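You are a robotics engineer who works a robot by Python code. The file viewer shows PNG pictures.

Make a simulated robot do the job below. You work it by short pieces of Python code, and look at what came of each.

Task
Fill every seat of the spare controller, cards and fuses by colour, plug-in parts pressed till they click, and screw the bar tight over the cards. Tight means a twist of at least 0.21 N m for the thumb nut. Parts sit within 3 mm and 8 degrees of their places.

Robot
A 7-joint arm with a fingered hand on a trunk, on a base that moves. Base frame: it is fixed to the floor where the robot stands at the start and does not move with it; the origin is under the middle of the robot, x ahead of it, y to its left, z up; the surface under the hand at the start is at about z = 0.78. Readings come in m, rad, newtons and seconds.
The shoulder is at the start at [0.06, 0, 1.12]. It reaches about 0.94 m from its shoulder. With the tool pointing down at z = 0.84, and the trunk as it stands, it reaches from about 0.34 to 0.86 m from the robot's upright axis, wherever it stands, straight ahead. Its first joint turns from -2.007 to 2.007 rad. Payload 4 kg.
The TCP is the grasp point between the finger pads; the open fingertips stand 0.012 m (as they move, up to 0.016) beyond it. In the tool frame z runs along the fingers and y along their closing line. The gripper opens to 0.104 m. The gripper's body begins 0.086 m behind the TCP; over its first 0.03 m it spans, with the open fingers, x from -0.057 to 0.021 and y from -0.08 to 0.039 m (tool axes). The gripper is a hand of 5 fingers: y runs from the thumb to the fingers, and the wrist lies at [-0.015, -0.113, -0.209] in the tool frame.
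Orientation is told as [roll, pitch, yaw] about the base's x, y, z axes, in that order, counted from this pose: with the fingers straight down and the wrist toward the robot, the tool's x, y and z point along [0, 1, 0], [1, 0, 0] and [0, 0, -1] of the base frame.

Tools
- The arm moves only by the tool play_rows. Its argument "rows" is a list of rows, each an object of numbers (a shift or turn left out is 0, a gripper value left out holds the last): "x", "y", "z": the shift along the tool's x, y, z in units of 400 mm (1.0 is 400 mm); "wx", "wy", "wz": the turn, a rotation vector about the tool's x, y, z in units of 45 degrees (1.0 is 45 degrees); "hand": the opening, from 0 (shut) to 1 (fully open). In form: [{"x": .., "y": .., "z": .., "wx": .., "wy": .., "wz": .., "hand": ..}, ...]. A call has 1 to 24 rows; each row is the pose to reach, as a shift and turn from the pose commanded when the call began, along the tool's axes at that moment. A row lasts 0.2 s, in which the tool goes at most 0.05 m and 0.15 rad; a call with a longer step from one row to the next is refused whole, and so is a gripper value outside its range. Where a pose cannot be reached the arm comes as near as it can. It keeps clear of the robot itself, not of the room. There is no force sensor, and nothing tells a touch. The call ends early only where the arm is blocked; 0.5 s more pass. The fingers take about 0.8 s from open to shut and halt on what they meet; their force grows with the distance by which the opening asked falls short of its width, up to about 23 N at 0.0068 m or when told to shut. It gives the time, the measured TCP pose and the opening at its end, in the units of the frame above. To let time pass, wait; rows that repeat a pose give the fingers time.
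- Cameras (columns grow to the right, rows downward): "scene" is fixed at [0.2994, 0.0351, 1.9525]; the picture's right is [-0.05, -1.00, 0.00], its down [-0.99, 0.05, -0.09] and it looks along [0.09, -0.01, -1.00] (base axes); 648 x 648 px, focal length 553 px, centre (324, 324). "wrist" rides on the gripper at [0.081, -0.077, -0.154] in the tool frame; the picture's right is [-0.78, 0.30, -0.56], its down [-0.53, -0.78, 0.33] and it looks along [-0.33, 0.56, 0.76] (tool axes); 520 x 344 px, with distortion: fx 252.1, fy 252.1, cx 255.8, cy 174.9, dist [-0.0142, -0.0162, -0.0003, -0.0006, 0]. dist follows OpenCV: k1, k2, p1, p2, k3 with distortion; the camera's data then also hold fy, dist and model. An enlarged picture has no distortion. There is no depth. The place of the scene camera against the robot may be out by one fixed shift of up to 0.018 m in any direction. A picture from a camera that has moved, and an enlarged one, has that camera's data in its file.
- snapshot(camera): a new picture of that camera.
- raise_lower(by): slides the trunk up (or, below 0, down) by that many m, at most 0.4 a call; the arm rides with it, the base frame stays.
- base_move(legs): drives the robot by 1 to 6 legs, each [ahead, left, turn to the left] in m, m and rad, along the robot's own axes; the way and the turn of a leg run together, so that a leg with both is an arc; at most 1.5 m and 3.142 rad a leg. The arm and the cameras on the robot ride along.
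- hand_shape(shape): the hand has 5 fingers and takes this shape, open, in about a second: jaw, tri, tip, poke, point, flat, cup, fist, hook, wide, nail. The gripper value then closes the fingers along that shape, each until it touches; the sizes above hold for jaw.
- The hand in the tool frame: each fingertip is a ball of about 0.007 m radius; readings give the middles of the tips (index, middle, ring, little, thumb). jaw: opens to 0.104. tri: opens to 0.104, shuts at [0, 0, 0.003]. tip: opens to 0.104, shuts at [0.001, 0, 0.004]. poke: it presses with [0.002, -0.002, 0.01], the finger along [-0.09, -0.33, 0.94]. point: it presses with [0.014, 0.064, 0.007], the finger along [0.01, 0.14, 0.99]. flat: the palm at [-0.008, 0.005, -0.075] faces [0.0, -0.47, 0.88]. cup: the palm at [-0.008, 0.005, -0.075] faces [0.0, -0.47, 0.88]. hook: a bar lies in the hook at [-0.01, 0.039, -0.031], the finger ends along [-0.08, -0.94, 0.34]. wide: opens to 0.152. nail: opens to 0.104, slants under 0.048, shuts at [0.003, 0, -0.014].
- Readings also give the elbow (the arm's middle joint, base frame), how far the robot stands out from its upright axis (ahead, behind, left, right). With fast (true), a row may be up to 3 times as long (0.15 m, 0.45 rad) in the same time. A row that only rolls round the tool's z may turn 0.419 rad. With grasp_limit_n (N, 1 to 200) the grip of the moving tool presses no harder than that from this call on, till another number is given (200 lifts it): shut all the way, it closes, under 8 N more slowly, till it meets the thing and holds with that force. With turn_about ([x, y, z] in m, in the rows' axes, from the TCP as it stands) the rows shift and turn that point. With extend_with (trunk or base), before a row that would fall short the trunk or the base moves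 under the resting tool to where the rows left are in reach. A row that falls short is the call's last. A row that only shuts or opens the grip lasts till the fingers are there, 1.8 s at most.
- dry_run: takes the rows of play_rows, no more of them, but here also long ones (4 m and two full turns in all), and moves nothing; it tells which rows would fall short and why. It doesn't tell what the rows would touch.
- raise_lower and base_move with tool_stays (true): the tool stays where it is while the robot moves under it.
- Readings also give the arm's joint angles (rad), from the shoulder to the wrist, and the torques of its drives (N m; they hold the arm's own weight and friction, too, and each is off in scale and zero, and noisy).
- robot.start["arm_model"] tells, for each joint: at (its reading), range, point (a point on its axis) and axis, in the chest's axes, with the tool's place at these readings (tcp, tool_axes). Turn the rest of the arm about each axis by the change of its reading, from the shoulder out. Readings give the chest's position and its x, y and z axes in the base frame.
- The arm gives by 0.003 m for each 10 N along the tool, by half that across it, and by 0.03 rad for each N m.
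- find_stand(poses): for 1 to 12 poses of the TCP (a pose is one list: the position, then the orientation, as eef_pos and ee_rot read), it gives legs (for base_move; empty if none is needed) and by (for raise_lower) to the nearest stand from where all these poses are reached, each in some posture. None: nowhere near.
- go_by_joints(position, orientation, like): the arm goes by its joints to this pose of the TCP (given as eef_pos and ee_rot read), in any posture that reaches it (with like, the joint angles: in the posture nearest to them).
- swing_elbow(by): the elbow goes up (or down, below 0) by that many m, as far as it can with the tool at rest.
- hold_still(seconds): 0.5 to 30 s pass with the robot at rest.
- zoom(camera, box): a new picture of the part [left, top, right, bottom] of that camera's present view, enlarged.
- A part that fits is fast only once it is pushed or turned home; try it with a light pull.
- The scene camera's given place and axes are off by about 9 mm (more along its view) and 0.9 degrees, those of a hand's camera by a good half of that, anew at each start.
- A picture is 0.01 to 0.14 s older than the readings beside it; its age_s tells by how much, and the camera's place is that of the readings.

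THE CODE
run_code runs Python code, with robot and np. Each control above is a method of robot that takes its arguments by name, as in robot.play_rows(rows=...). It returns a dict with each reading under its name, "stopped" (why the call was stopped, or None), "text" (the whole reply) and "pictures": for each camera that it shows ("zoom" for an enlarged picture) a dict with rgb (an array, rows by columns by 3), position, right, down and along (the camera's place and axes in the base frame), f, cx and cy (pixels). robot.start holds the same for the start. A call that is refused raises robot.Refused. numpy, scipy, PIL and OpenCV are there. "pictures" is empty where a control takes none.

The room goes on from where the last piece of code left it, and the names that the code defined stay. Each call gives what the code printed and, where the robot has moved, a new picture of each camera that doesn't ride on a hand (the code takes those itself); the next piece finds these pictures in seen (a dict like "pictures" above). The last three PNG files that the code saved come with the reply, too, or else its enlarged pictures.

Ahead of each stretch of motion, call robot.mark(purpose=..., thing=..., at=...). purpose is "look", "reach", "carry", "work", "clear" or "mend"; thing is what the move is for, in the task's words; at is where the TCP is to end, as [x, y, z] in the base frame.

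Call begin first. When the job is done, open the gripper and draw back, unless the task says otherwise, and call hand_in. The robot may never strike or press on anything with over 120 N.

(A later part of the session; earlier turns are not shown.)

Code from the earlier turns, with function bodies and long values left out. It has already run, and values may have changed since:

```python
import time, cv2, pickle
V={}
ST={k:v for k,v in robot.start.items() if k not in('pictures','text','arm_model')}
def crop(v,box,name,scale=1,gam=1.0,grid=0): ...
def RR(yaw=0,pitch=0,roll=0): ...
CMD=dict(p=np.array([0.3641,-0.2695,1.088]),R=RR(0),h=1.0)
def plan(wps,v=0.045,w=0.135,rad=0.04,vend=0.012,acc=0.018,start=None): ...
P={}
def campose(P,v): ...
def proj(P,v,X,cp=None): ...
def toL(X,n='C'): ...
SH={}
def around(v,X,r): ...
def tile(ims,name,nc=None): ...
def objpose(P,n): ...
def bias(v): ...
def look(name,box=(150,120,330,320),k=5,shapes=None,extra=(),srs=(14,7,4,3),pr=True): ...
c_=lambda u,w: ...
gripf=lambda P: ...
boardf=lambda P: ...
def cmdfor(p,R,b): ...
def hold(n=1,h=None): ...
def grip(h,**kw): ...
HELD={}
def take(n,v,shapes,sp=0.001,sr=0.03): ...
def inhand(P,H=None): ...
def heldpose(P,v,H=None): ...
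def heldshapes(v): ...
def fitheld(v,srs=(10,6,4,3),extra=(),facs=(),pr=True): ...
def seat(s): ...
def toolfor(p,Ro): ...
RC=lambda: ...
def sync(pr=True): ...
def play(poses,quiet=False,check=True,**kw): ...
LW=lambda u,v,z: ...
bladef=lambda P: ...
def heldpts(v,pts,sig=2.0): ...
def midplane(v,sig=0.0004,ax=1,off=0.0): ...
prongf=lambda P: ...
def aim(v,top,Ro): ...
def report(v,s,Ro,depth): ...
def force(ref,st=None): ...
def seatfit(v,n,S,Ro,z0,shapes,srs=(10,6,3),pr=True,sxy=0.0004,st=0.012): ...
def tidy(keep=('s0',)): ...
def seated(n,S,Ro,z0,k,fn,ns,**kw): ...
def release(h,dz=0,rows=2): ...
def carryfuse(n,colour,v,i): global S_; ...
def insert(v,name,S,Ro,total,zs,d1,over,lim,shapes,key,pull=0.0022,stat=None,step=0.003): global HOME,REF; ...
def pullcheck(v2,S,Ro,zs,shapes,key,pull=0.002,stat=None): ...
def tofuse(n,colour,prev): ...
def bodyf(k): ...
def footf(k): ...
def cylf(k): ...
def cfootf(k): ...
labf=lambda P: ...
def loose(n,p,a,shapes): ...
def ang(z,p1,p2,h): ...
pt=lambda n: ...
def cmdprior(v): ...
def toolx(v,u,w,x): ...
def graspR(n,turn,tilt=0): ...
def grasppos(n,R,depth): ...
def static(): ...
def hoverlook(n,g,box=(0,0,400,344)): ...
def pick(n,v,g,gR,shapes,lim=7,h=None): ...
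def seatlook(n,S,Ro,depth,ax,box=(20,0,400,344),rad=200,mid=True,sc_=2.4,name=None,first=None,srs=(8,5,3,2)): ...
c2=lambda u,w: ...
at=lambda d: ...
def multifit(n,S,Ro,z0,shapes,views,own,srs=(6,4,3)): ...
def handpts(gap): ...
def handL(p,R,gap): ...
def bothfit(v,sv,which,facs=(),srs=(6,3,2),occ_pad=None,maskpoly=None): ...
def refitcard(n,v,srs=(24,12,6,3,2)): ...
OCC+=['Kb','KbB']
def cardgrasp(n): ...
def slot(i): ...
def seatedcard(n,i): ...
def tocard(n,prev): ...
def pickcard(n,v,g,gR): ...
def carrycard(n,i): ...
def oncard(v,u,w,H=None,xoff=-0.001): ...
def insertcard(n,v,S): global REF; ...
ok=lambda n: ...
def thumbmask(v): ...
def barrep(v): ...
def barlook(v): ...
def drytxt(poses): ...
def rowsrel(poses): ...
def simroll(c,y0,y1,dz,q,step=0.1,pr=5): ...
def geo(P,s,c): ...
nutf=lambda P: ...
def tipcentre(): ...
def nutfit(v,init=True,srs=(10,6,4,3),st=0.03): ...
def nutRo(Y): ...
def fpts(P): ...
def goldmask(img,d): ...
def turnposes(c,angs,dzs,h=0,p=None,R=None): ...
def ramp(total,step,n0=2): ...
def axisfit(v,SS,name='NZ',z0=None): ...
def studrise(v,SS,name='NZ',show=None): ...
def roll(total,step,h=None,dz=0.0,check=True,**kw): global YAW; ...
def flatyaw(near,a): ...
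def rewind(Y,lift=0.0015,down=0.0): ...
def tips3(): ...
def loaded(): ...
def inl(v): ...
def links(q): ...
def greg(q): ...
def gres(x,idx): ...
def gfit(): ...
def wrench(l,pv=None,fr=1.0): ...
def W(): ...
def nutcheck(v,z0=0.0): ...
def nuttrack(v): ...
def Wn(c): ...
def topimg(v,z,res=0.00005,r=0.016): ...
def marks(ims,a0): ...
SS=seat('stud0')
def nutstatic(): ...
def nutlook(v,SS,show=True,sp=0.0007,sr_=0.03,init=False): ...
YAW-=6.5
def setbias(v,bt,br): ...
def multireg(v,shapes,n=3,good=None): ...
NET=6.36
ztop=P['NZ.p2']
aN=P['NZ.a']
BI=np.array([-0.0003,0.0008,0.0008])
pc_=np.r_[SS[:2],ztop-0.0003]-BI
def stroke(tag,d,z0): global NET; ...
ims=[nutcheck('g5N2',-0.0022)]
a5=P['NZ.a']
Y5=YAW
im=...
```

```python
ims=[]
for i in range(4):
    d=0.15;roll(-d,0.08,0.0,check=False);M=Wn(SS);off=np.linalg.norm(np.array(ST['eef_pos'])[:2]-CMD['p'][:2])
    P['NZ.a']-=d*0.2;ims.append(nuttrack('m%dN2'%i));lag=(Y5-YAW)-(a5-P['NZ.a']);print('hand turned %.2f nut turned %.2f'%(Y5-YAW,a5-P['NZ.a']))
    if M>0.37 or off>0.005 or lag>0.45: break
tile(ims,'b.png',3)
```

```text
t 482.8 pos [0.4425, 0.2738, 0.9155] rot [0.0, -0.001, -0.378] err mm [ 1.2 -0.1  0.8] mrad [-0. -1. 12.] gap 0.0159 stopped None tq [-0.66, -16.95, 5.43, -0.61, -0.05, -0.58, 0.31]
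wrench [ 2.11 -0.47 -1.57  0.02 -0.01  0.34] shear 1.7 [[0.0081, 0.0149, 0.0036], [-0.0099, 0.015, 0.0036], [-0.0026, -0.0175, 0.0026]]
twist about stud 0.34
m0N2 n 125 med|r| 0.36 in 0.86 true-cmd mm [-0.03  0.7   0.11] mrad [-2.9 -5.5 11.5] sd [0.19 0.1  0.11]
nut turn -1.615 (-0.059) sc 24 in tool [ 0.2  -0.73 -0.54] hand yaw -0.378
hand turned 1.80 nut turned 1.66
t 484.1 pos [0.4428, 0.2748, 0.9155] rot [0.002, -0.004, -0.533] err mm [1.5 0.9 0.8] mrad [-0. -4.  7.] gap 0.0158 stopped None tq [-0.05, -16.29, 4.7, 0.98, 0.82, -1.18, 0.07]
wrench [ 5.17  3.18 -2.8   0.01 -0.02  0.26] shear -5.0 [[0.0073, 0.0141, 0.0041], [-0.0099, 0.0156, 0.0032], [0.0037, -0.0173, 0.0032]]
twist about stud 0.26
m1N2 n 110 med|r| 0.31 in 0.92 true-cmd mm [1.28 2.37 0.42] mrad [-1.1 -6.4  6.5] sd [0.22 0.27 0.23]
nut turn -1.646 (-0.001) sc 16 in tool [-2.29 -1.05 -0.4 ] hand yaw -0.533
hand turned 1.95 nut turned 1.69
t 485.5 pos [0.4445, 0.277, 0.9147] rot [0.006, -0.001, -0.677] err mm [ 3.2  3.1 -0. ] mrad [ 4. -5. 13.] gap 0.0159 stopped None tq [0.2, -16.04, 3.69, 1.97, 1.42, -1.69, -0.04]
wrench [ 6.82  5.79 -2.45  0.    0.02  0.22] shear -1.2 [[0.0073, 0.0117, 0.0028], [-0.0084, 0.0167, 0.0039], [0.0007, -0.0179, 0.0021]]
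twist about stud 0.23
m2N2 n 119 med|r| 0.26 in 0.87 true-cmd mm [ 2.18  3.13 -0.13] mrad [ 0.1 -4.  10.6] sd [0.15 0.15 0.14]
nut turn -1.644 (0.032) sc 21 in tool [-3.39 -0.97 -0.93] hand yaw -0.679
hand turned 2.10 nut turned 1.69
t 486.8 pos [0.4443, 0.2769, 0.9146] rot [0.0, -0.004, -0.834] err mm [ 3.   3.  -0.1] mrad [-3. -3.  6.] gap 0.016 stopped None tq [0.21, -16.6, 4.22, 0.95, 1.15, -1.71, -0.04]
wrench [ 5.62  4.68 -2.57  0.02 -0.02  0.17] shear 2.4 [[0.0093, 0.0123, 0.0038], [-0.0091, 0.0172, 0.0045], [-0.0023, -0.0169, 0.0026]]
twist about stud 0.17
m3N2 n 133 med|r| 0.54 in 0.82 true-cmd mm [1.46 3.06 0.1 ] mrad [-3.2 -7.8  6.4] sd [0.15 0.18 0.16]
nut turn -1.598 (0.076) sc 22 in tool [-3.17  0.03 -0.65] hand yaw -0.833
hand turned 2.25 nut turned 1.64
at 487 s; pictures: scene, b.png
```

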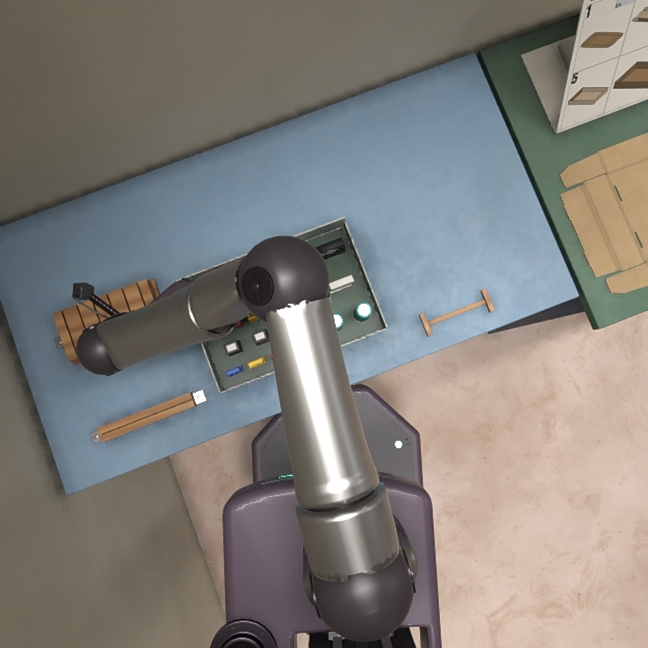

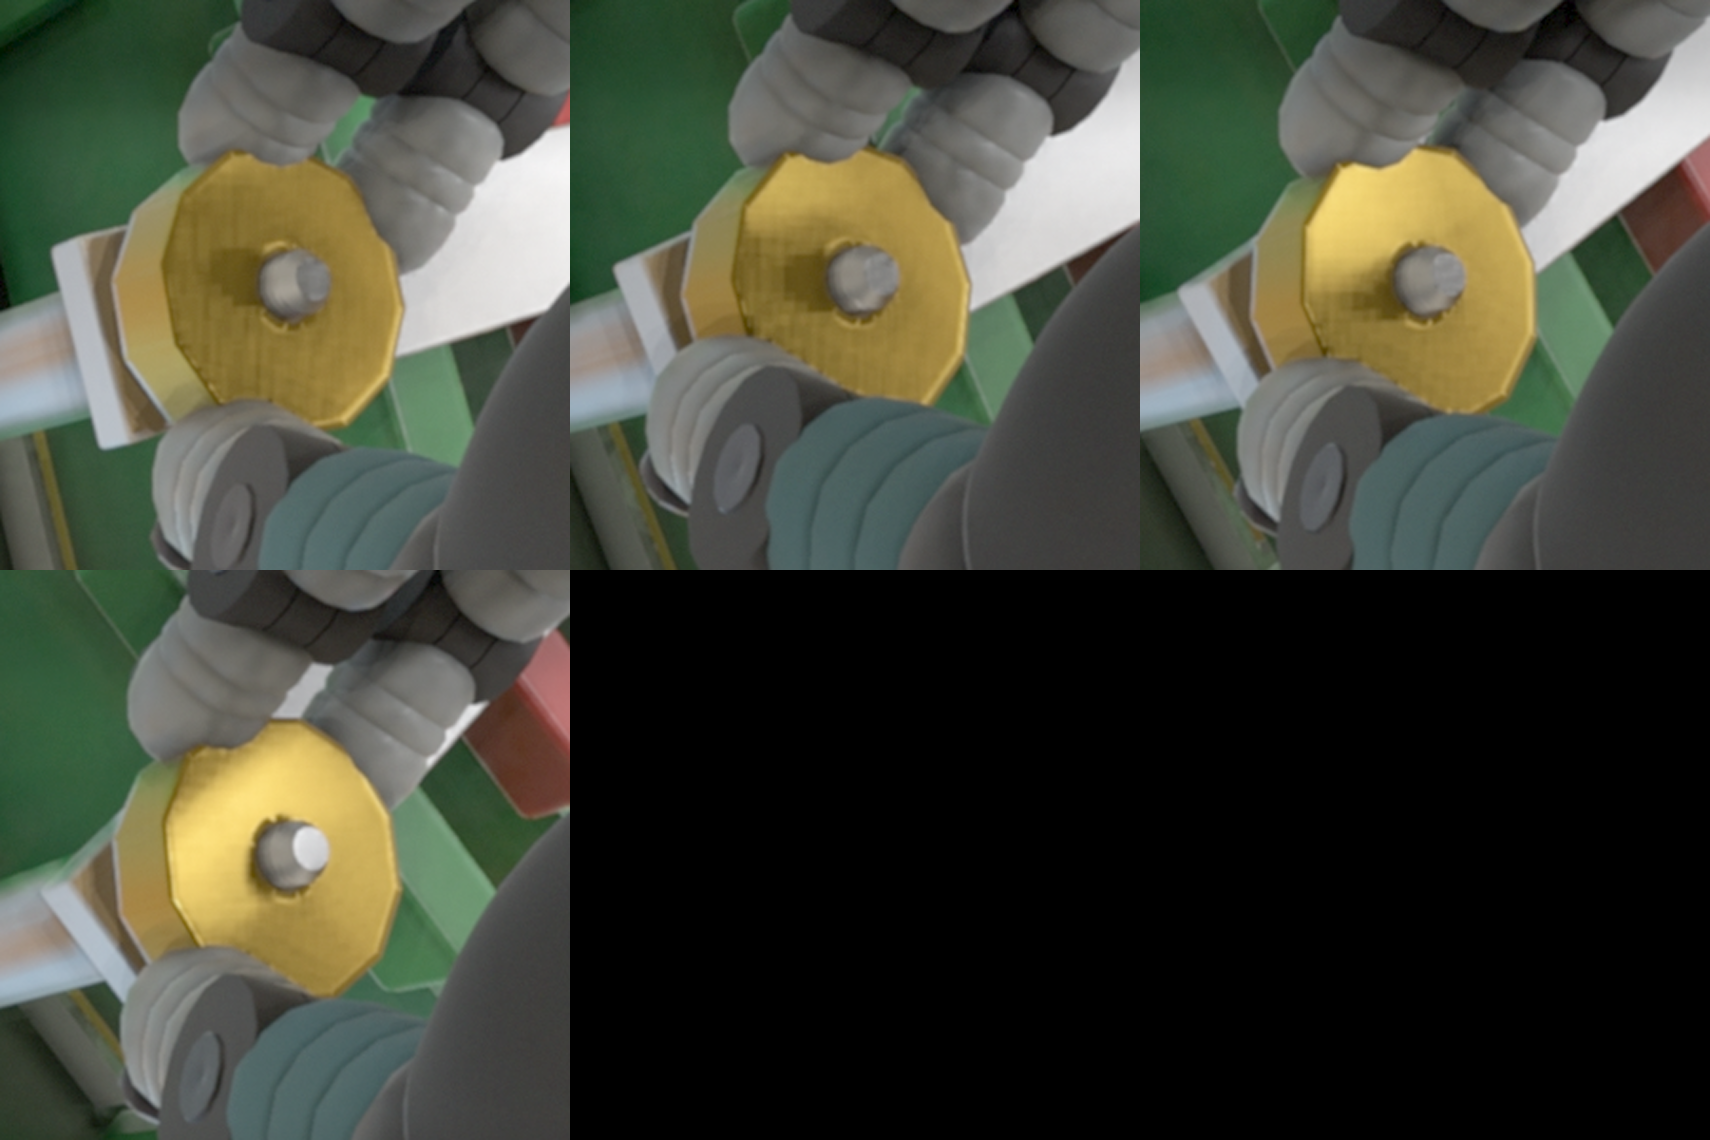

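```python
play([(CMD['p']+[0,0,0.0004],CMD['R'].copy(),0.42),(CMD['p']+[0,0,0.0008],CMD['R'].copy(),0.42)],check=False);w0=W()
aS=P['NZ.a'];i0=nutcheck('o1N2',-0.0025);aO=P['NZ.a'];print('nut turn mod 30deg',aO%(np.pi/6),aS%(np.pi/6))
roll(flatyaw(-0.2,aO)+0.088-YAW,0.2,0.42,dz=-0.0003,check=False);w0=W()
grip(0.0,grasp_limit_n=200);Wn(SS);ims=[nuttrack('n0N2')];a6=P['NZ.a'];Y6=YAW
for i in range(6):
    d=0.1 if i else 0.17;roll(-d,0.06,0.0,check=False);M=Wn(SS);off=np.linalg.norm(np.array(ST['eef_pos'])[:2]-CMD['p'][:2])
    ims.append(nuttrack('n%dN2'%(i+1)));print('hand turned %.2f nut turned %.2f'%(Y6-YAW,a6-P['NZ.a']))
    if M>0.37 or off>0.005 or loaded()<-0.0035: break
tile(ims[-3:],'a.png',3)
marks([topimg(v_,0.9160) for v_ in('o1N2','n%dN2'%i,'n%dN2'%(i+1))],aO)
```

```text
t 488.5 pos [0.4418, 0.2748, 0.9154] rot [-0.001, -0.003, -0.839] err mm [ 0.5  0.9 -0.1] mrad [-3. -1.  1.] gap 0.0451 stopped None tq [0.02, -18.56, 5.17, -1.03, -0.31, -0.73, 0.11]
wrench [ 0.15 -0.15 -0.6  -0.01 -0.03  0.06] shear 0.6 [[0.0095, 0.0294, 0.0036], [-0.0089, 0.0289, 0.0029], [-0.0003, -0.0297, 0.0033]]
o1N2 n 135 med|r| 0.45 in 0.86 true-cmd mm [-0.39  0.65 -1.35] mrad [-5.7 -0.9  2.3] sd [0.12 0.12 0.13]
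axisfit sc 36.7 n 54 top-stud [-0.3  -0.34 -3.12] turn 0.466 tilt 0.005 -0.01
stud tip over nut top 3.85 mm (score 47.7)
nut in tool [-0.03 -0.46 -1.13] yaw -0.84 nut-hand -0.006
nut turn mod 30deg 0.4660795434400594 0.4965460168801068
t 489.9 pos [0.4428, 0.2748, 0.9154] rot [-0.008, 0.001, -0.231] err mm [1.5 0.9 0.2] mrad [-8.  3.  0.] gap 0.0451 stopped None tq [0.29, -17.53, 4.5, -0.47, -0.51, -0.55, 0.06]
wrench [-0.07  0.17  0.14 -0.03 -0.01 -0.02] shear 0.6 [[0.0095, 0.0294, 0.0036], [-0.0089, 0.0289, 0.0029], [-0.0003, -0.0297, 0.0033]]
t 491.9 pos [0.4427, 0.2744, 0.9153] rot [-0.006, 0.001, -0.235] err mm [1.4 0.5 0.1] mrad [-6.  2. -4.] gap 0.0194 stopped None tq [-0.51, -17.47, 5.33, -1.37, -0.58, -0.47, 0.04]
tips [0.0093, 0.0153, 0.0043] [-0.0088, 0.0162, 0.0032] [-0.0013, -0.0189, 0.0024]
wrench [ 0.16 -0.89 -0.98  0.05 -0.06 -0.02] shear 1.5 [[0.0093, 0.0153, 0.0043], [-0.0088, 0.0162, 0.0032], [-0.0013, -0.0189, 0.0024]]
twist about stud -0.02
n0N2 n 121 med|r| 0.27 in 0.83 true-cmd mm [-0.24  1.13  0.41] mrad [-5.8 -1.2 -4.2] sd [0.2  0.08 0.11]
nut turn -0.071 (-0.013) sc 27 in tool [ 0.27 -0.64 -0.65] hand yaw -0.236
t 493.3 pos [0.4428, 0.2748, 0.9153] rot [0.0, 0.004, -0.397] err mm [1.5 0.9 0.1] mrad [2. 4. 4.] gap 0.018 stopped None tq [0.31, -16.99, 3.98, -0.41, 0.03, -1.26, 0.01]
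wrench [ 1.43  2.86 -1.53  0.03  0.01  0.06] shear 2.7 [[0.0103, 0.0136, 0.0044], [-0.0077, 0.0159, 0.0022], [-0.0014, -0.0174, 0.0027]]
twist about stud 0.07
n1N2 n 126 med|r| 0.39 in 0.85 true-cmd mm [-0.09  1.68  0.52] mrad [-0.2 -0.6  7.8] sd [0.19 0.12 0.12]
nut turn -0.059 (0.012) sc 27 in tool [-0.26 -0.45 -0.58] hand yaw -0.393
hand turned 0.17 nut turned -0.01
t 494.5 pos [0.4419, 0.275, 0.915] rot [0.005, 0.0, -0.493] err mm [ 0.6  1.1 -0.2] mrad [ 4. -2.  8.] gap 0.0173 stopped None tq [1.46, -17.05, 2.64, 0.44, 0.41, -1.91, 0.03]
wrench [ 1.69  6.03 -1.31 -0.01  0.07  0.13] shear 0.0 [[0.01, 0.0135, 0.0025], [-0.01, 0.0156, 0.004], [0.0, -0.0181, 0.0022]]
twist about stud 0.13
n2N2 n 118 med|r| 0.28 in 0.93 true-cmd mm [0.55 2.49 0.32] mrad [ 1.  -4.   7.5] sd [0.2  0.13 0.13]
nut turn -0.077 (-0.018) sc 20 in tool [-1.89 -0.36  0.44] hand yaw -0.494
hand turned 0.27 nut turned 0.01
t 495.6 pos [0.4436, 0.2757, 0.9154] rot [0.005, -0.003, -0.586] err mm [2.3 1.8 0.2] mrad [ 2. -5. 15.] gap 0.0172 stopped None tq [1.75, -15.96, 3.02, 0.31, 0.8, -1.71, 0.07]
wrench [ 2.7   5.64 -0.36 -0.   -0.02  0.26] shear 1.6 [[0.0097, 0.0113, 0.0028], [-0.01, 0.0156, 0.004], [-0.0017, -0.0175, 0.0019]]
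twist about stud 0.27
n3N2 n 113 med|r| 0.31 in 0.90 true-cmd mm [ 1.37  2.86 -0.12] mrad [-1.3 -4.6 15.8] sd [0.16 0.13 0.12]
nut turn -0.069 (0.008) sc 20 in tool [-2.62 -0.66 -0.05] hand yaw -0.585
hand turned 0.37 nut turned -0.00
t 496.8 pos [0.4438, 0.2759, 0.9155] rot [-0.001, -0.002, -0.693] err mm [2.5 2.  0.3] mrad [-2. -1.  8.] gap 0.0168 stopped None tq [1.6, -16.2, 3.2, 0.59, 1.12, -1.95, 0.14]
wrench [ 4.07  6.17 -1.53  0.01 -0.02  0.39] shear 0.9 [[0.0097, 0.0113, 0.0028], [-0.0093, 0.0165, 0.0044], [-0.0007, -0.0168, 0.002]]
twist about stud 0.40
n4N2 n 129 med|r| 0.25 in 0.86 true-cmd mm [ 1.48  2.91 -0.3 ] mrad [-4.3 -2.  11.1] sd [0.14 0.15 0.13]
nut turn -0.077 (-0.008) sc 20 in tool [-2.73 -0.39 -0.26] hand yaw -0.690
hand turned 0.47 nut turned 0.01
at 497 s; pictures: scene, a.png, b.png
```

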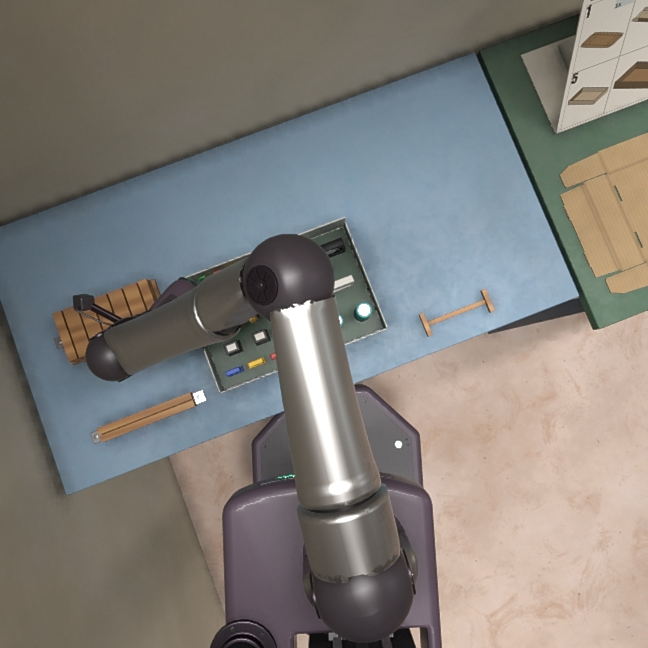

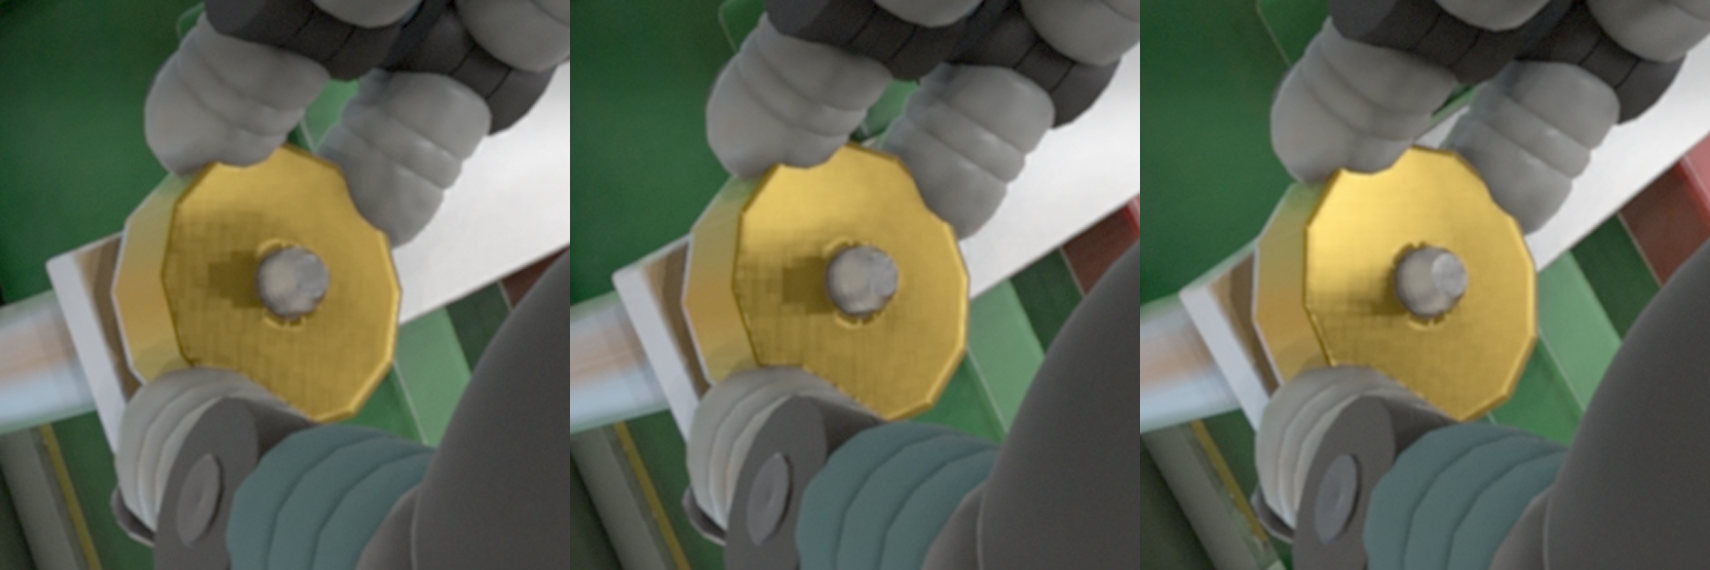

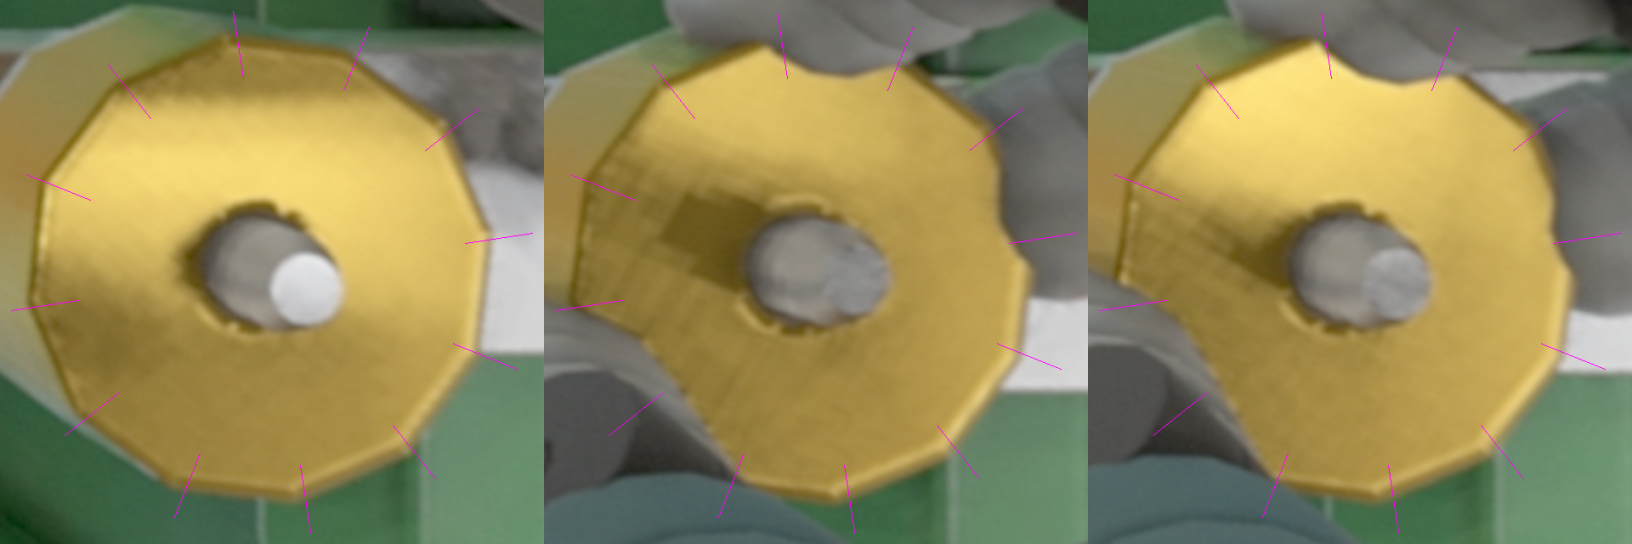

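```python
up=np.r_[CMD['p'][:2],0.97];robot.mark(purpose='clear',thing='thumb nut',at=up.tolist())
play(hold(2,0.45)+plan([(up,CMD['R'].copy(),0.6)],start=(CMD['p'],CMD['R'],0.45),vend=0.02));W()
look('o2N2',(0,0,520,344),4,nutstatic(),pr=False);multireg('o2N2',nutstatic(),3);axisfit('o2N2',SS,z0=-0.003);studrise('o2N2',SS)
crop('o2N2',(200,300,1500,1376),'a.png',1.0,0.65)
print([k for k in SH if k.startswith('Z') or k.startswith('z')][:40],[k for k in OCC])
wc=seat('wo');ims=[]
for v_ in('hN1','t2N1','g5N1','o1N1','k3N1','hBR'):
    c=proj(P,v_,wc[None])[0];print(v_,c.round())
    if 100<c[0]<1500 and 100<c[1]<1300: ims.append(crop(v_,around(v_,wc,200),None,2,0.7))
tile(ims,'b.png',2)
```

```text
t 499.2 pos [0.4434, 0.2747, 0.9704] rot [-0.001, -0.001, -0.7] err mm [2.1 0.8 0.4] mrad [-1. -0.  1.] gap 0.0596 stopped None tq [0.07, -17.78, 5.36, -1.34, -0.34, -0.74, 0.05]
wrench [ 0.47  0.18 -0.51 -0.   -0.02  0.01] shear -0.5 [[0.0095, 0.038, 0.0038], [-0.0093, 0.0373, 0.0034], [0.0006, -0.0388, 0.0026]]
o2N2 n 167 med|r| 0.47 in 0.83 true-cmd mm [1.25 1.37 0.27] mrad [-5.5 -1.   0.6] sd [0.13 0.17 0.14]
axisfit sc 31.9 n 53 top-stud [-0.11  0.18 -2.95] turn 0.472 tilt 0.022 -0.017
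stud tip over nut top 3.75 mm (score 160.4)
['ZKb', 'ZKbB', 'ZKo', 'ZKoB', 'ZKp', 'ZKpB', 'ZKy', 'ZKyB', 'ZKr', 'ZKrB', 'ZKg', 'ZKgB'] ['fs0', 'fs1', 'fs2', 'fs3', 'rs0', 'rs1', 'rs2', 'cs0', 'cs1', 'ws', 'ns', 'sb0', 'on0', 'of0', 'sb1', 'on1', 'of1', 'sb2', 'on2', 'of2', 'sb3', 'on3', 'of3', 'sb4', 'on4', 'of4', 'sb5', 'on5', 'of5', 'post0', 'stud0', 'post1', 'stud1', 'bw', 'lw', 'rw', 'dv0', 'dv1', 'dv2', 'dv3', 'dv4', 'dv5', 'dv6', 'Xr', 'Xb', 'Xg', 'Xy', 'XR2', 'XR1', 'XPL', 'XFN', 'XC1', 'XC2', 'XR3', 'ZKb', 'ZKbB', 'ZKo', 'ZKoB', 'ZKp', 'ZKpB', 'ZKy', 'ZKyB', 'ZKr', 'ZKrB', 'ZKg', 'ZKgB', 'BZo']
hN1 [ 420. 1114.]
t2N1 [ 406. 1002.]
g5N1 [472. 884.]
o1N1 [ 796. 1349.]
k3N1 [ 896. 1314.]
hBR [1212. 1407.]
at 499 s; pictures: scene, a.png, b.png
```

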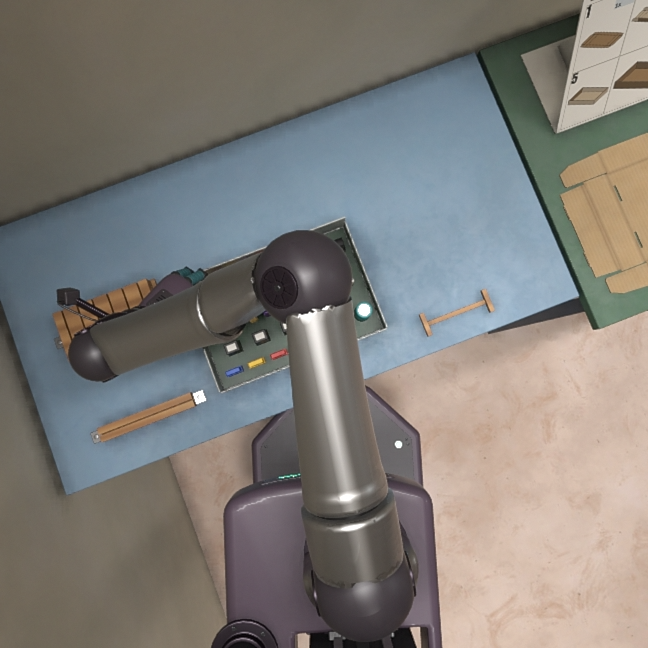

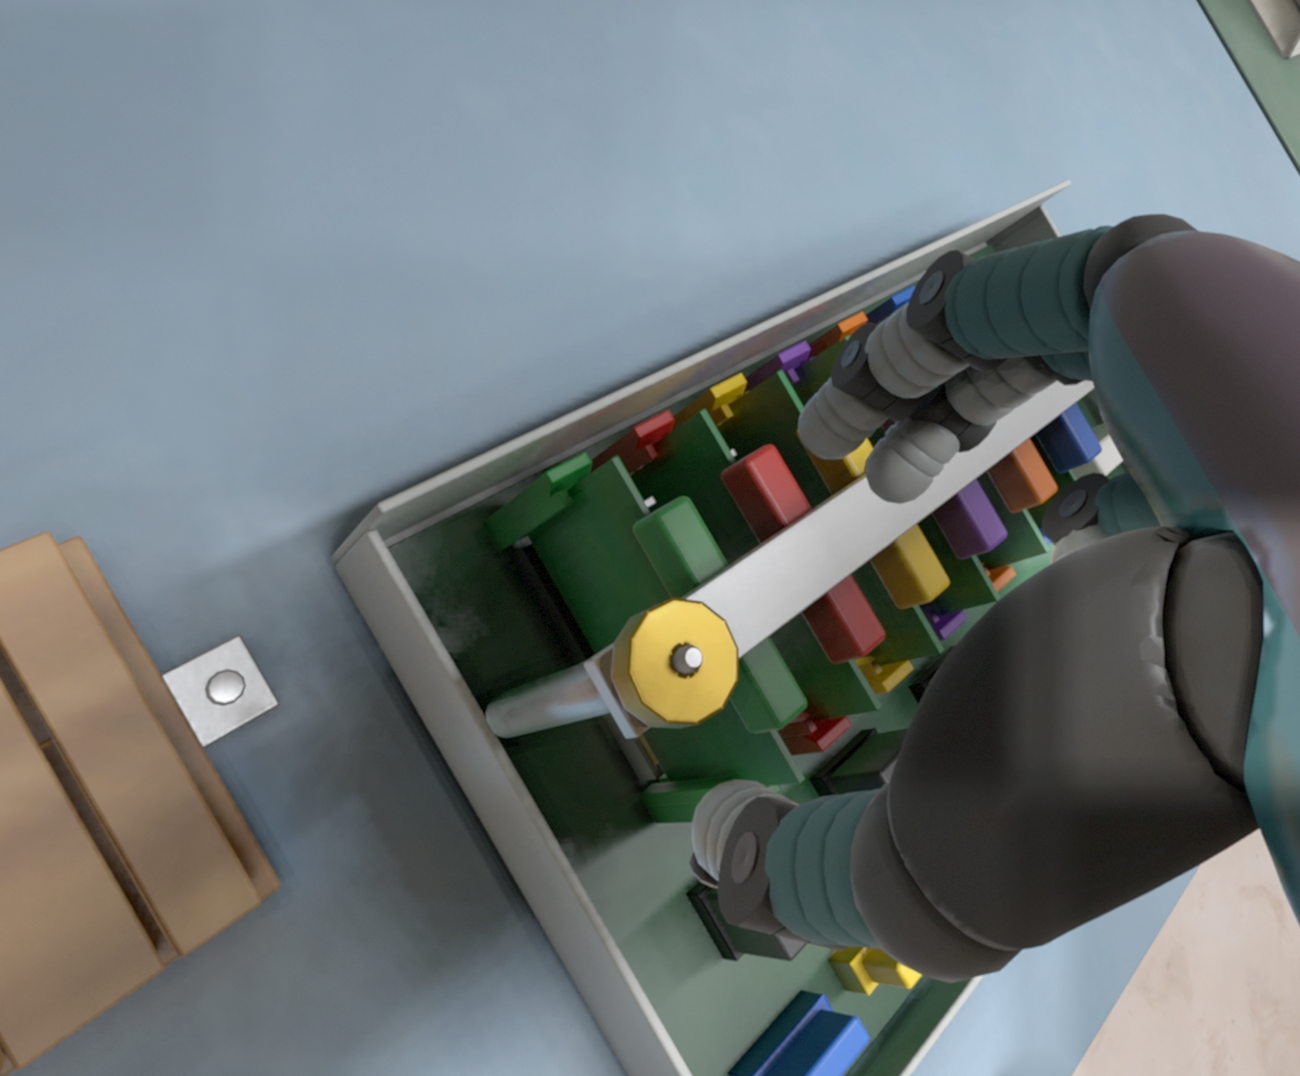

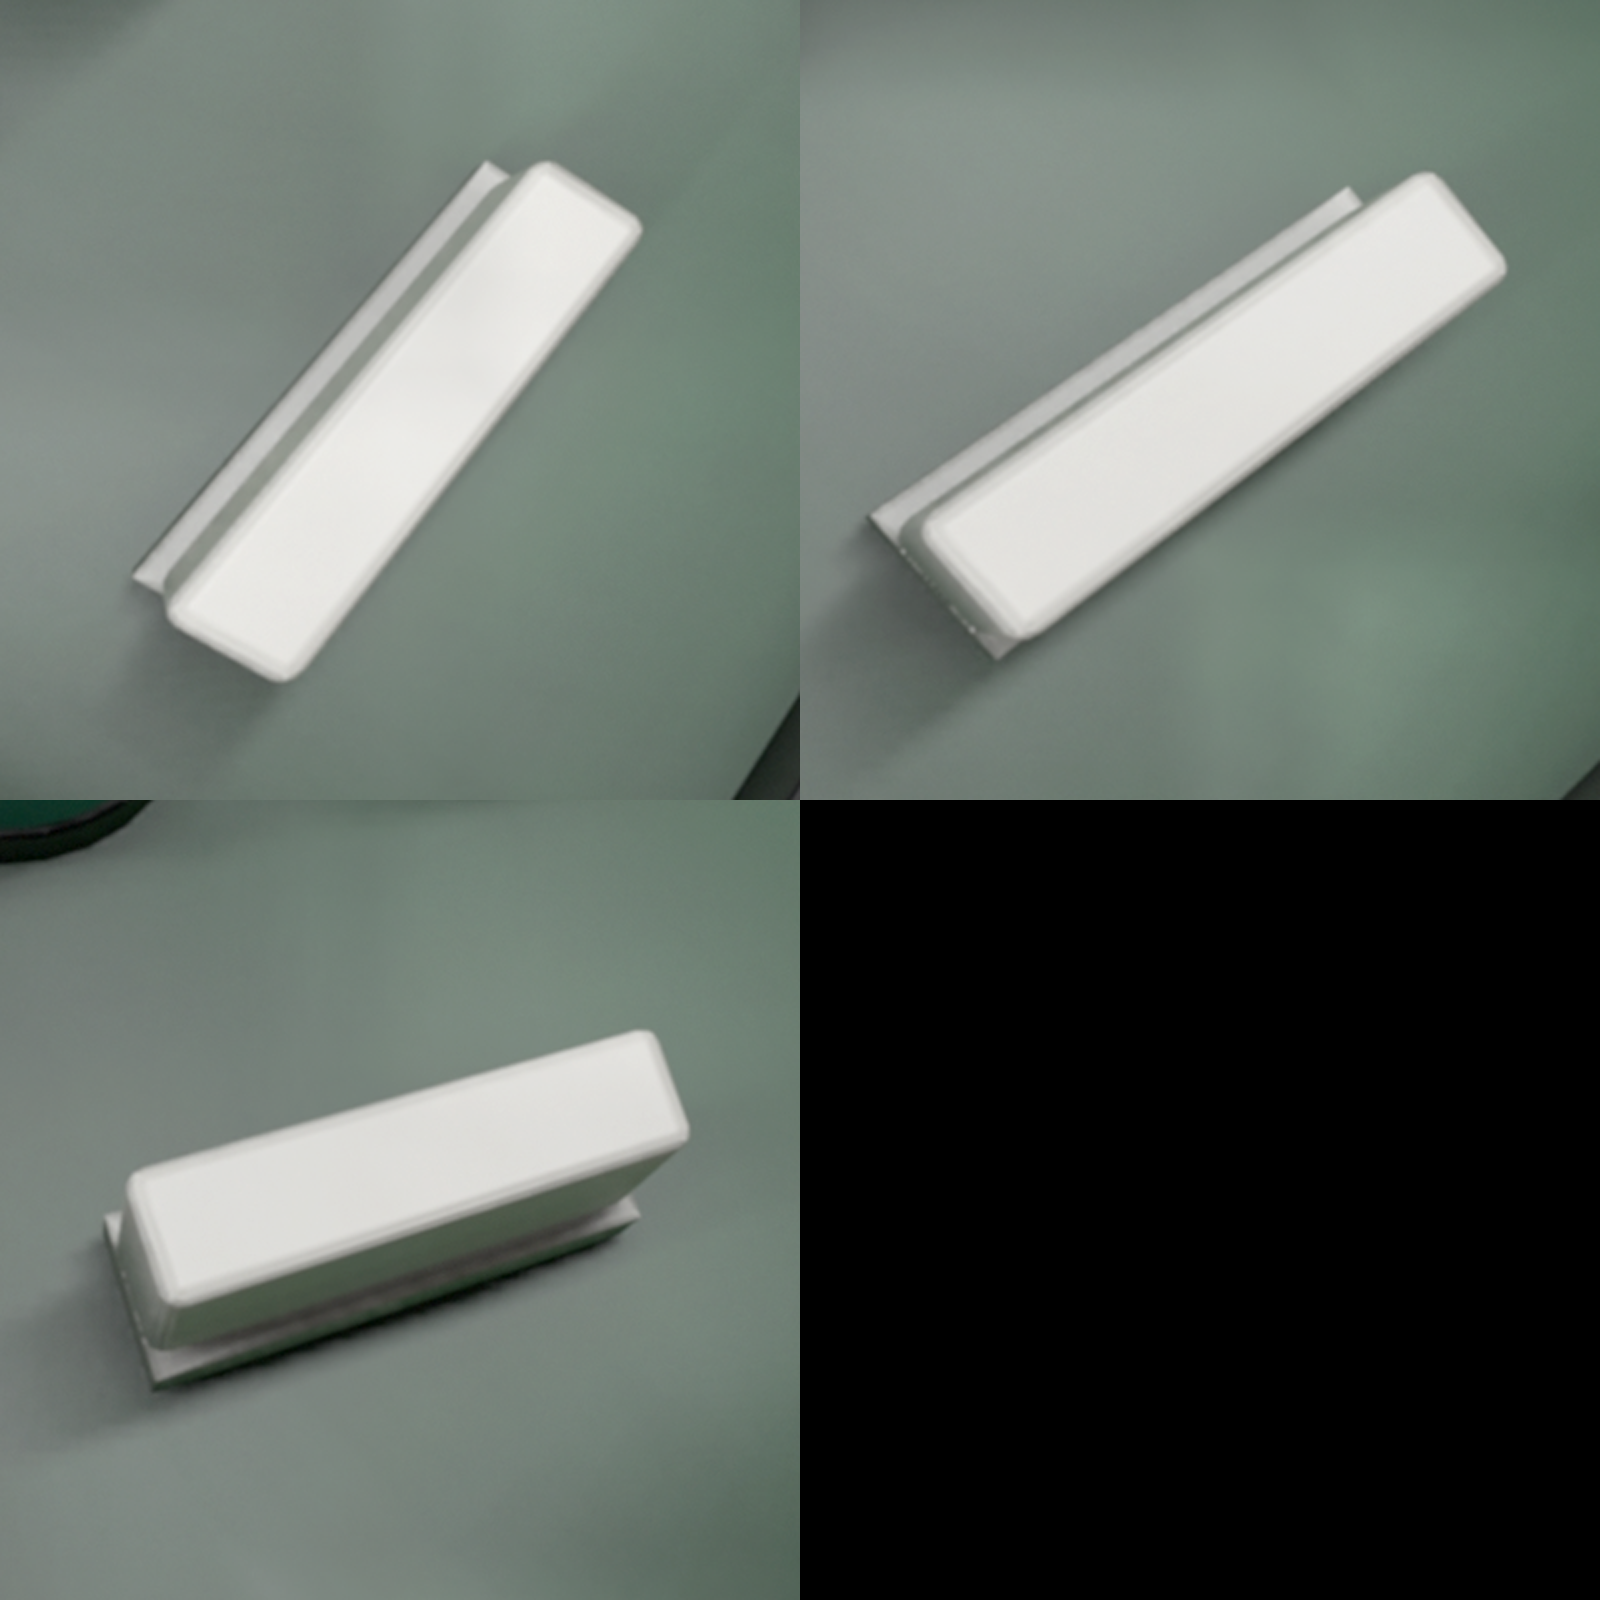

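```python
views=[v_ for v_ in['hN1','h3N1','p2N1','t2N1','r1N1','t3N1','g3N1','t5N1','g4N1','g5N1','o1N1','k3N1','o2N1','hN2','pN2','g2N2','t2N2','g3N2','t4N2','hBR','pBR','sQ','sK'] if v_ in V]
def refit(s,S,own,vs=views):
    o,R,d=SH[s]['f'](P);k=SH[s]['k'];hh=d[2] if k=='box' else d[1];top=o[2]+hh/2
    sh=[(k,(lambda d,hh:lambda P:([0,0,-hh/2],d))(d,hh),SH[s]['ns'] if k!='box' else (10,6,3),{})]
    print(s,'dims',(np.array(d)*1000).round(1),'model top-seat %.1f'%((top-S[2])*1000),end=' | ')
    import io,contextlib
    buf=io.StringIO()
    with contextlib.redirect_stdout(buf): hs=multifit('V'+s,np.r_[o[:2],S[2]],R,top-S[2],sh,vs,own)
    t=buf.getvalue();print(t[t.index('}')+1:].strip());return hs
HS={}
for s,so in(('Xb','fo0'),('Xy','fo1'),('Xr','fo2'),('Xg','fo3'),('XPL','wo')):
    HS[s]=refit(s,seat(so),[s]);tidy()
print((toL(seat('wo'))*1000).round(1),SH['ws']['f'](P)[2],[(toL(seat('fo%d'%i))*1000).round(1) for i in range(4)])
```

```text
Xb dims [28.7  8.9 21.1  1.2] model top-seat 14.9 | med 0.77 in 0.66 top-seat [ 0.01  0.12 15.98] sdz 0.04 tilt 0.002 -0.028 yaw 0.011
Xy dims [28.7  8.9 21.1  1.2] model top-seat 14.9 | med 0.59 in 0.76 top-seat [ 0.37 -0.12 15.65] sdz 0.04 tilt 0.015 -0.045 yaw 0.0
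Xr dims [28.7  8.9 21.1  1.2] model top-seat 14.9 | med 0.60 in 0.75 top-seat [-0.31 -0.2  15.24] sdz 0.04 tilt 0.003 -0.043 yaw 0.01
Xg dims [28.7  8.9 21.1  1.2] model top-seat 14.9 | med 0.58 in 0.72 top-seat [ 0.14  0.17 15.6 ] sdz 0.04 tilt 0.006 -0.036 yaw 0.009
XPL dims [49.6 13.4 33.3  1. ] model top-seat 24.6 | med 0.44 in 0.80 top-seat [ 0.39 -0.01 24.2 ] sdz 0.04 tilt -0.01 -0.0 yaw 0.001
[145.4 -15.8 814.4] (np.float64(0.0505), np.float64(0.0183), np.float64(0.010611250569416586)) [array([-119.7, -103.8,  813.5]), array([ -71.9, -103.9,  813.5]), array([ -23.6, -103.9,  813.5]), array([  24.3, -104. ,  813.5])]
at 499 s; pictures: none, as the robot has not moved
```

```python
o,R=objpose(P,'VXPL');zs=seat('wo')[2];ims=[]
for v_ in('g5N1','g3N1','t5N1','sK'):
    k=1.0 if v_!='sK' else 0.55;b=[int(x) for x in around(v_,o-[0,0,0.015],190*k)];sc=2.2/k;im=crop(v_,b,None,sc,0.7)
    for dz,col in((0,(255,0,255)),(0.003,(0,255,255))):
        for sy in(-1,1):
            X=np.array([o+R@[x,sy*0.0067,0] for x in np.linspace(-0.022,0.022,9)]);X[:,2]=zs+dz
            if (campose(P,v_)[0]-o)@R[:,1]*sy>0:
                for x in (proj(P,v_,X)-b[:2])*sc: cv2.circle(im,(int(x[0]),int(x[1])),1,col,-1)
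    ims.append(im[:800,:800])
tile(ims,'b.png',2)
for s,so in(('XR1','rs0'),('XR2','rs1'),('XR3','rs2'),('XC1','cs0'),('XC2','cs1'),('XFN','ns')):
    HS[s]=refit(s,seat(so),[s]);tidy()
for n,i in(('Kg',0),('Kr',1),('Ky',2),('Kp',3),('Ko',4),('Kb',5)):
    HS[n]=refit('Z'+n,slot(i),['Z'+n,'Z'+n+'B']);tidy()
```

```text
XR1 dims [27.6 21.7 32.2  1.3] model top-seat 31.3 | med 0.30 in 0.89 top-seat [ 0.02  0.74 32.29] sdz 0.03 tilt -0.009 0.014 yaw 0.013
XR2 dims [27.6 21.7 32.2  1.3] model top-seat 31.5 | med 0.25 in 0.93 top-seat [ 0.02 -0.12 32.08] sdz 0.04 tilt -0.004 -0.01 yaw 0.001
XR3 dims [27.6 21.7 32.2  1.3] model top-seat 31.5 | med 0.80 in 0.60 top-seat [-0.01  0.69 31.52] sdz 0.04 tilt -0.014 0.013 yaw 0.002
XC1 dims [31.5 52.6  1.9] model top-seat 53.0 | med 3.02 in 0.20 top-seat [ 0.39  0.29 52.4 ] sdz 0.13 tilt -0.004 -0.003 yaw -0.338
XC2 dims [31.5 52.6  1.9] model top-seat 53.0 | med 0.70 in 0.61 top-seat [ 0.82  0.38 52.62] sdz 0.14 tilt 0.009 -0.001 yaw 0.068
XFN dims [57.7 15.8 57.6  0.9] model top-seat 38.0 | med 0.24 in 0.82 top-seat [ 0.25 -0.39 37.55] sdz 0.06 tilt -0.001 0.006 yaw 0.003
ZKg dims [11.6 63.6 15.6  1.4] model top-seat 89.0 | med 0.59 in 0.69 top-seat [-0.75 -0.22 88.99] sdz 0.03 tilt -0.0 -0.015 yaw -0.007
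ZKr dims [11.6 63.6 15.6  1.4] model top-seat 89.0 | med 0.64 in 0.73 top-seat [ 0.03 -0.01 88.81] sdz 0.03 tilt 0.003 -0.006 yaw 0.011
ZKy dims [11.6 63.6 15.6  1.4] model top-seat 89.0 | med 0.67 in 0.65 top-seat [-0.13 -0.41 88.81] sdz 0.03 tilt 0.004 -0.023 yaw 0.002
ZKp dims [11.6 63.6 15.6  1.4] model top-seat 89.0 | med 0.69 in 0.70 top-seat [-0.38 -0.74 89.05] sdz 0.03 tilt 0.013 -0.019 yaw 0.015
ZKo dims [11.6 63.6 15.6  1.4] model top-seat 89.0 | med 0.52 in 0.84 top-seat [-0.3   0.05 88.63] sdz 0.03 tilt 0.003 -0.01 yaw -0.007
ZKb dims [11.6 63.6 15.6  1.4] model top-seat 89.0 | med 0.62 in 0.77 top-seat [ 0.2   0.02 88.86] sdz 0.05 tilt 0.002 -0.005 yaw 0.0
at 499 s; pictures: b.png
```

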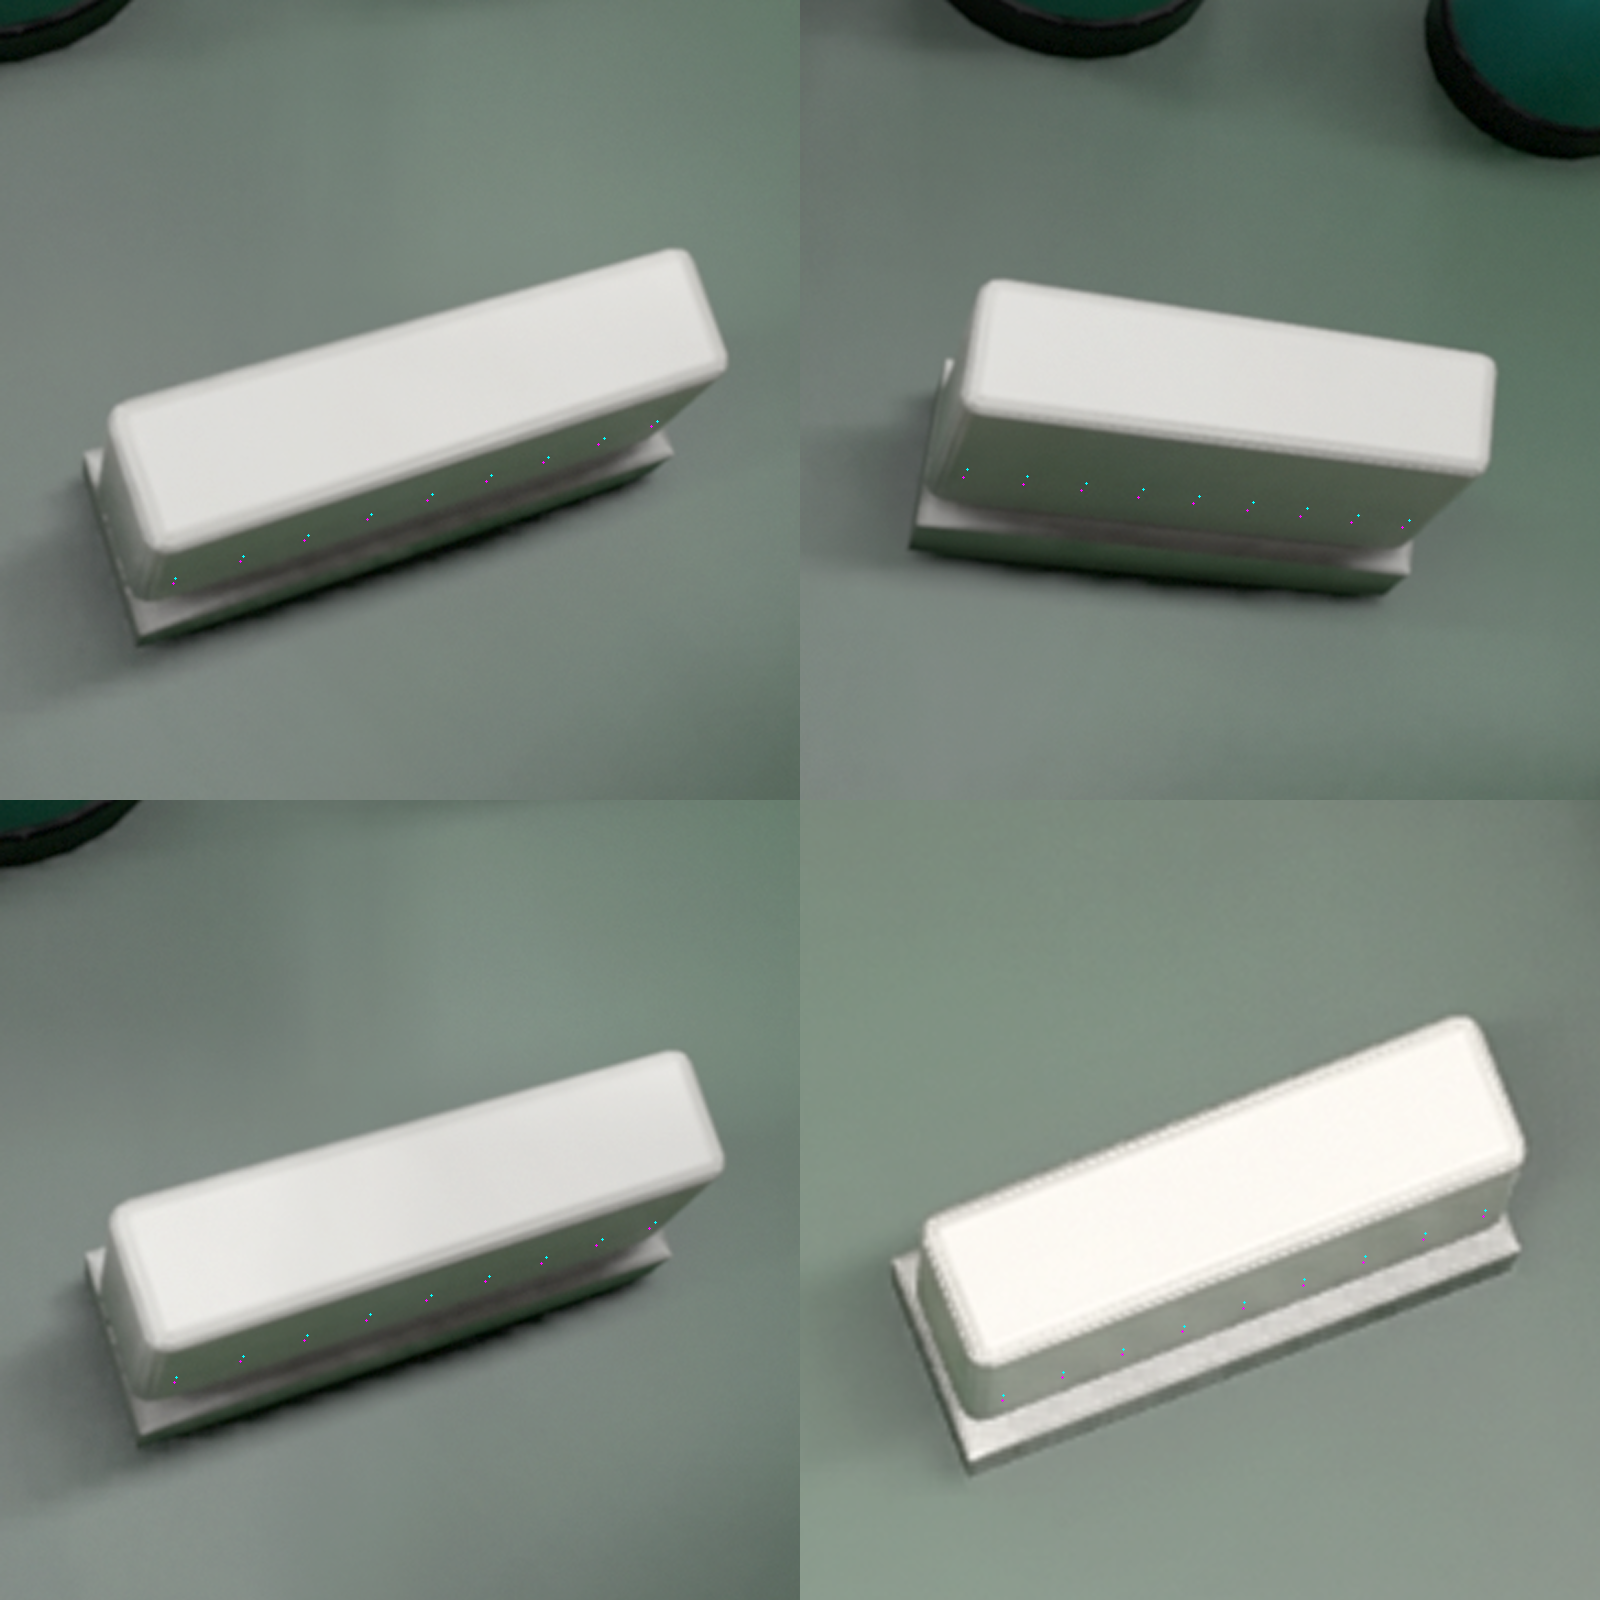

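```python
o,R=objpose(P,'VXPL');zs=seat('ws')[2];ims=[];print(zs,o[2]-zs,[round(P['V%s.p2'%s]-seat('fs%d'%i)[2],4) for i,s in enumerate(('Xb','Xy','Xr','Xg'))])
for v_ in('g3N1','sK'):
    k=1.0 if v_!='sK' else 0.55;b=[int(x) for x in around(v_,o-[0,0,0.015],190*k)];sc=2.2/k;im=crop(v_,b,None,sc,0.7)
    for dz,col in((0,(255,0,255)),(0.004,(0,255,255))):
        for sy in(-1,1):
            X=np.array([o+R@[x,sy*0.0067,0] for x in np.linspace(-0.022,0.022,9)]);X[:,2]=zs+dz
            if (campose(P,v_)[0]-o)@R[:,1]*sy>0:
                for x in (proj(P,v_,X)-b[:2])*sc: cv2.circle(im,(int(x[0]),int(x[1])),1,col,-1)
    ims.append(im[:800,:800])
tile(ims,'b.png',2)
ims=[]
for v_ in('hN1','t2N1','o1N1','sK'):
    k=1.0 if v_!='sK' else 0.5;ims.append(crop(v_,around(v_,seat('ns')+[0,0,0.012],260*k),None,1.5/k,0.5)[:770,:770])
tile(ims,'a.png',2)
```

```text
0.8049289340820225 0.03364285678617507 [np.float64(0.0219), np.float64(0.0216), np.float64(0.0212), np.float64(0.0215)]
at 499 s; pictures: b.png, a.png
```

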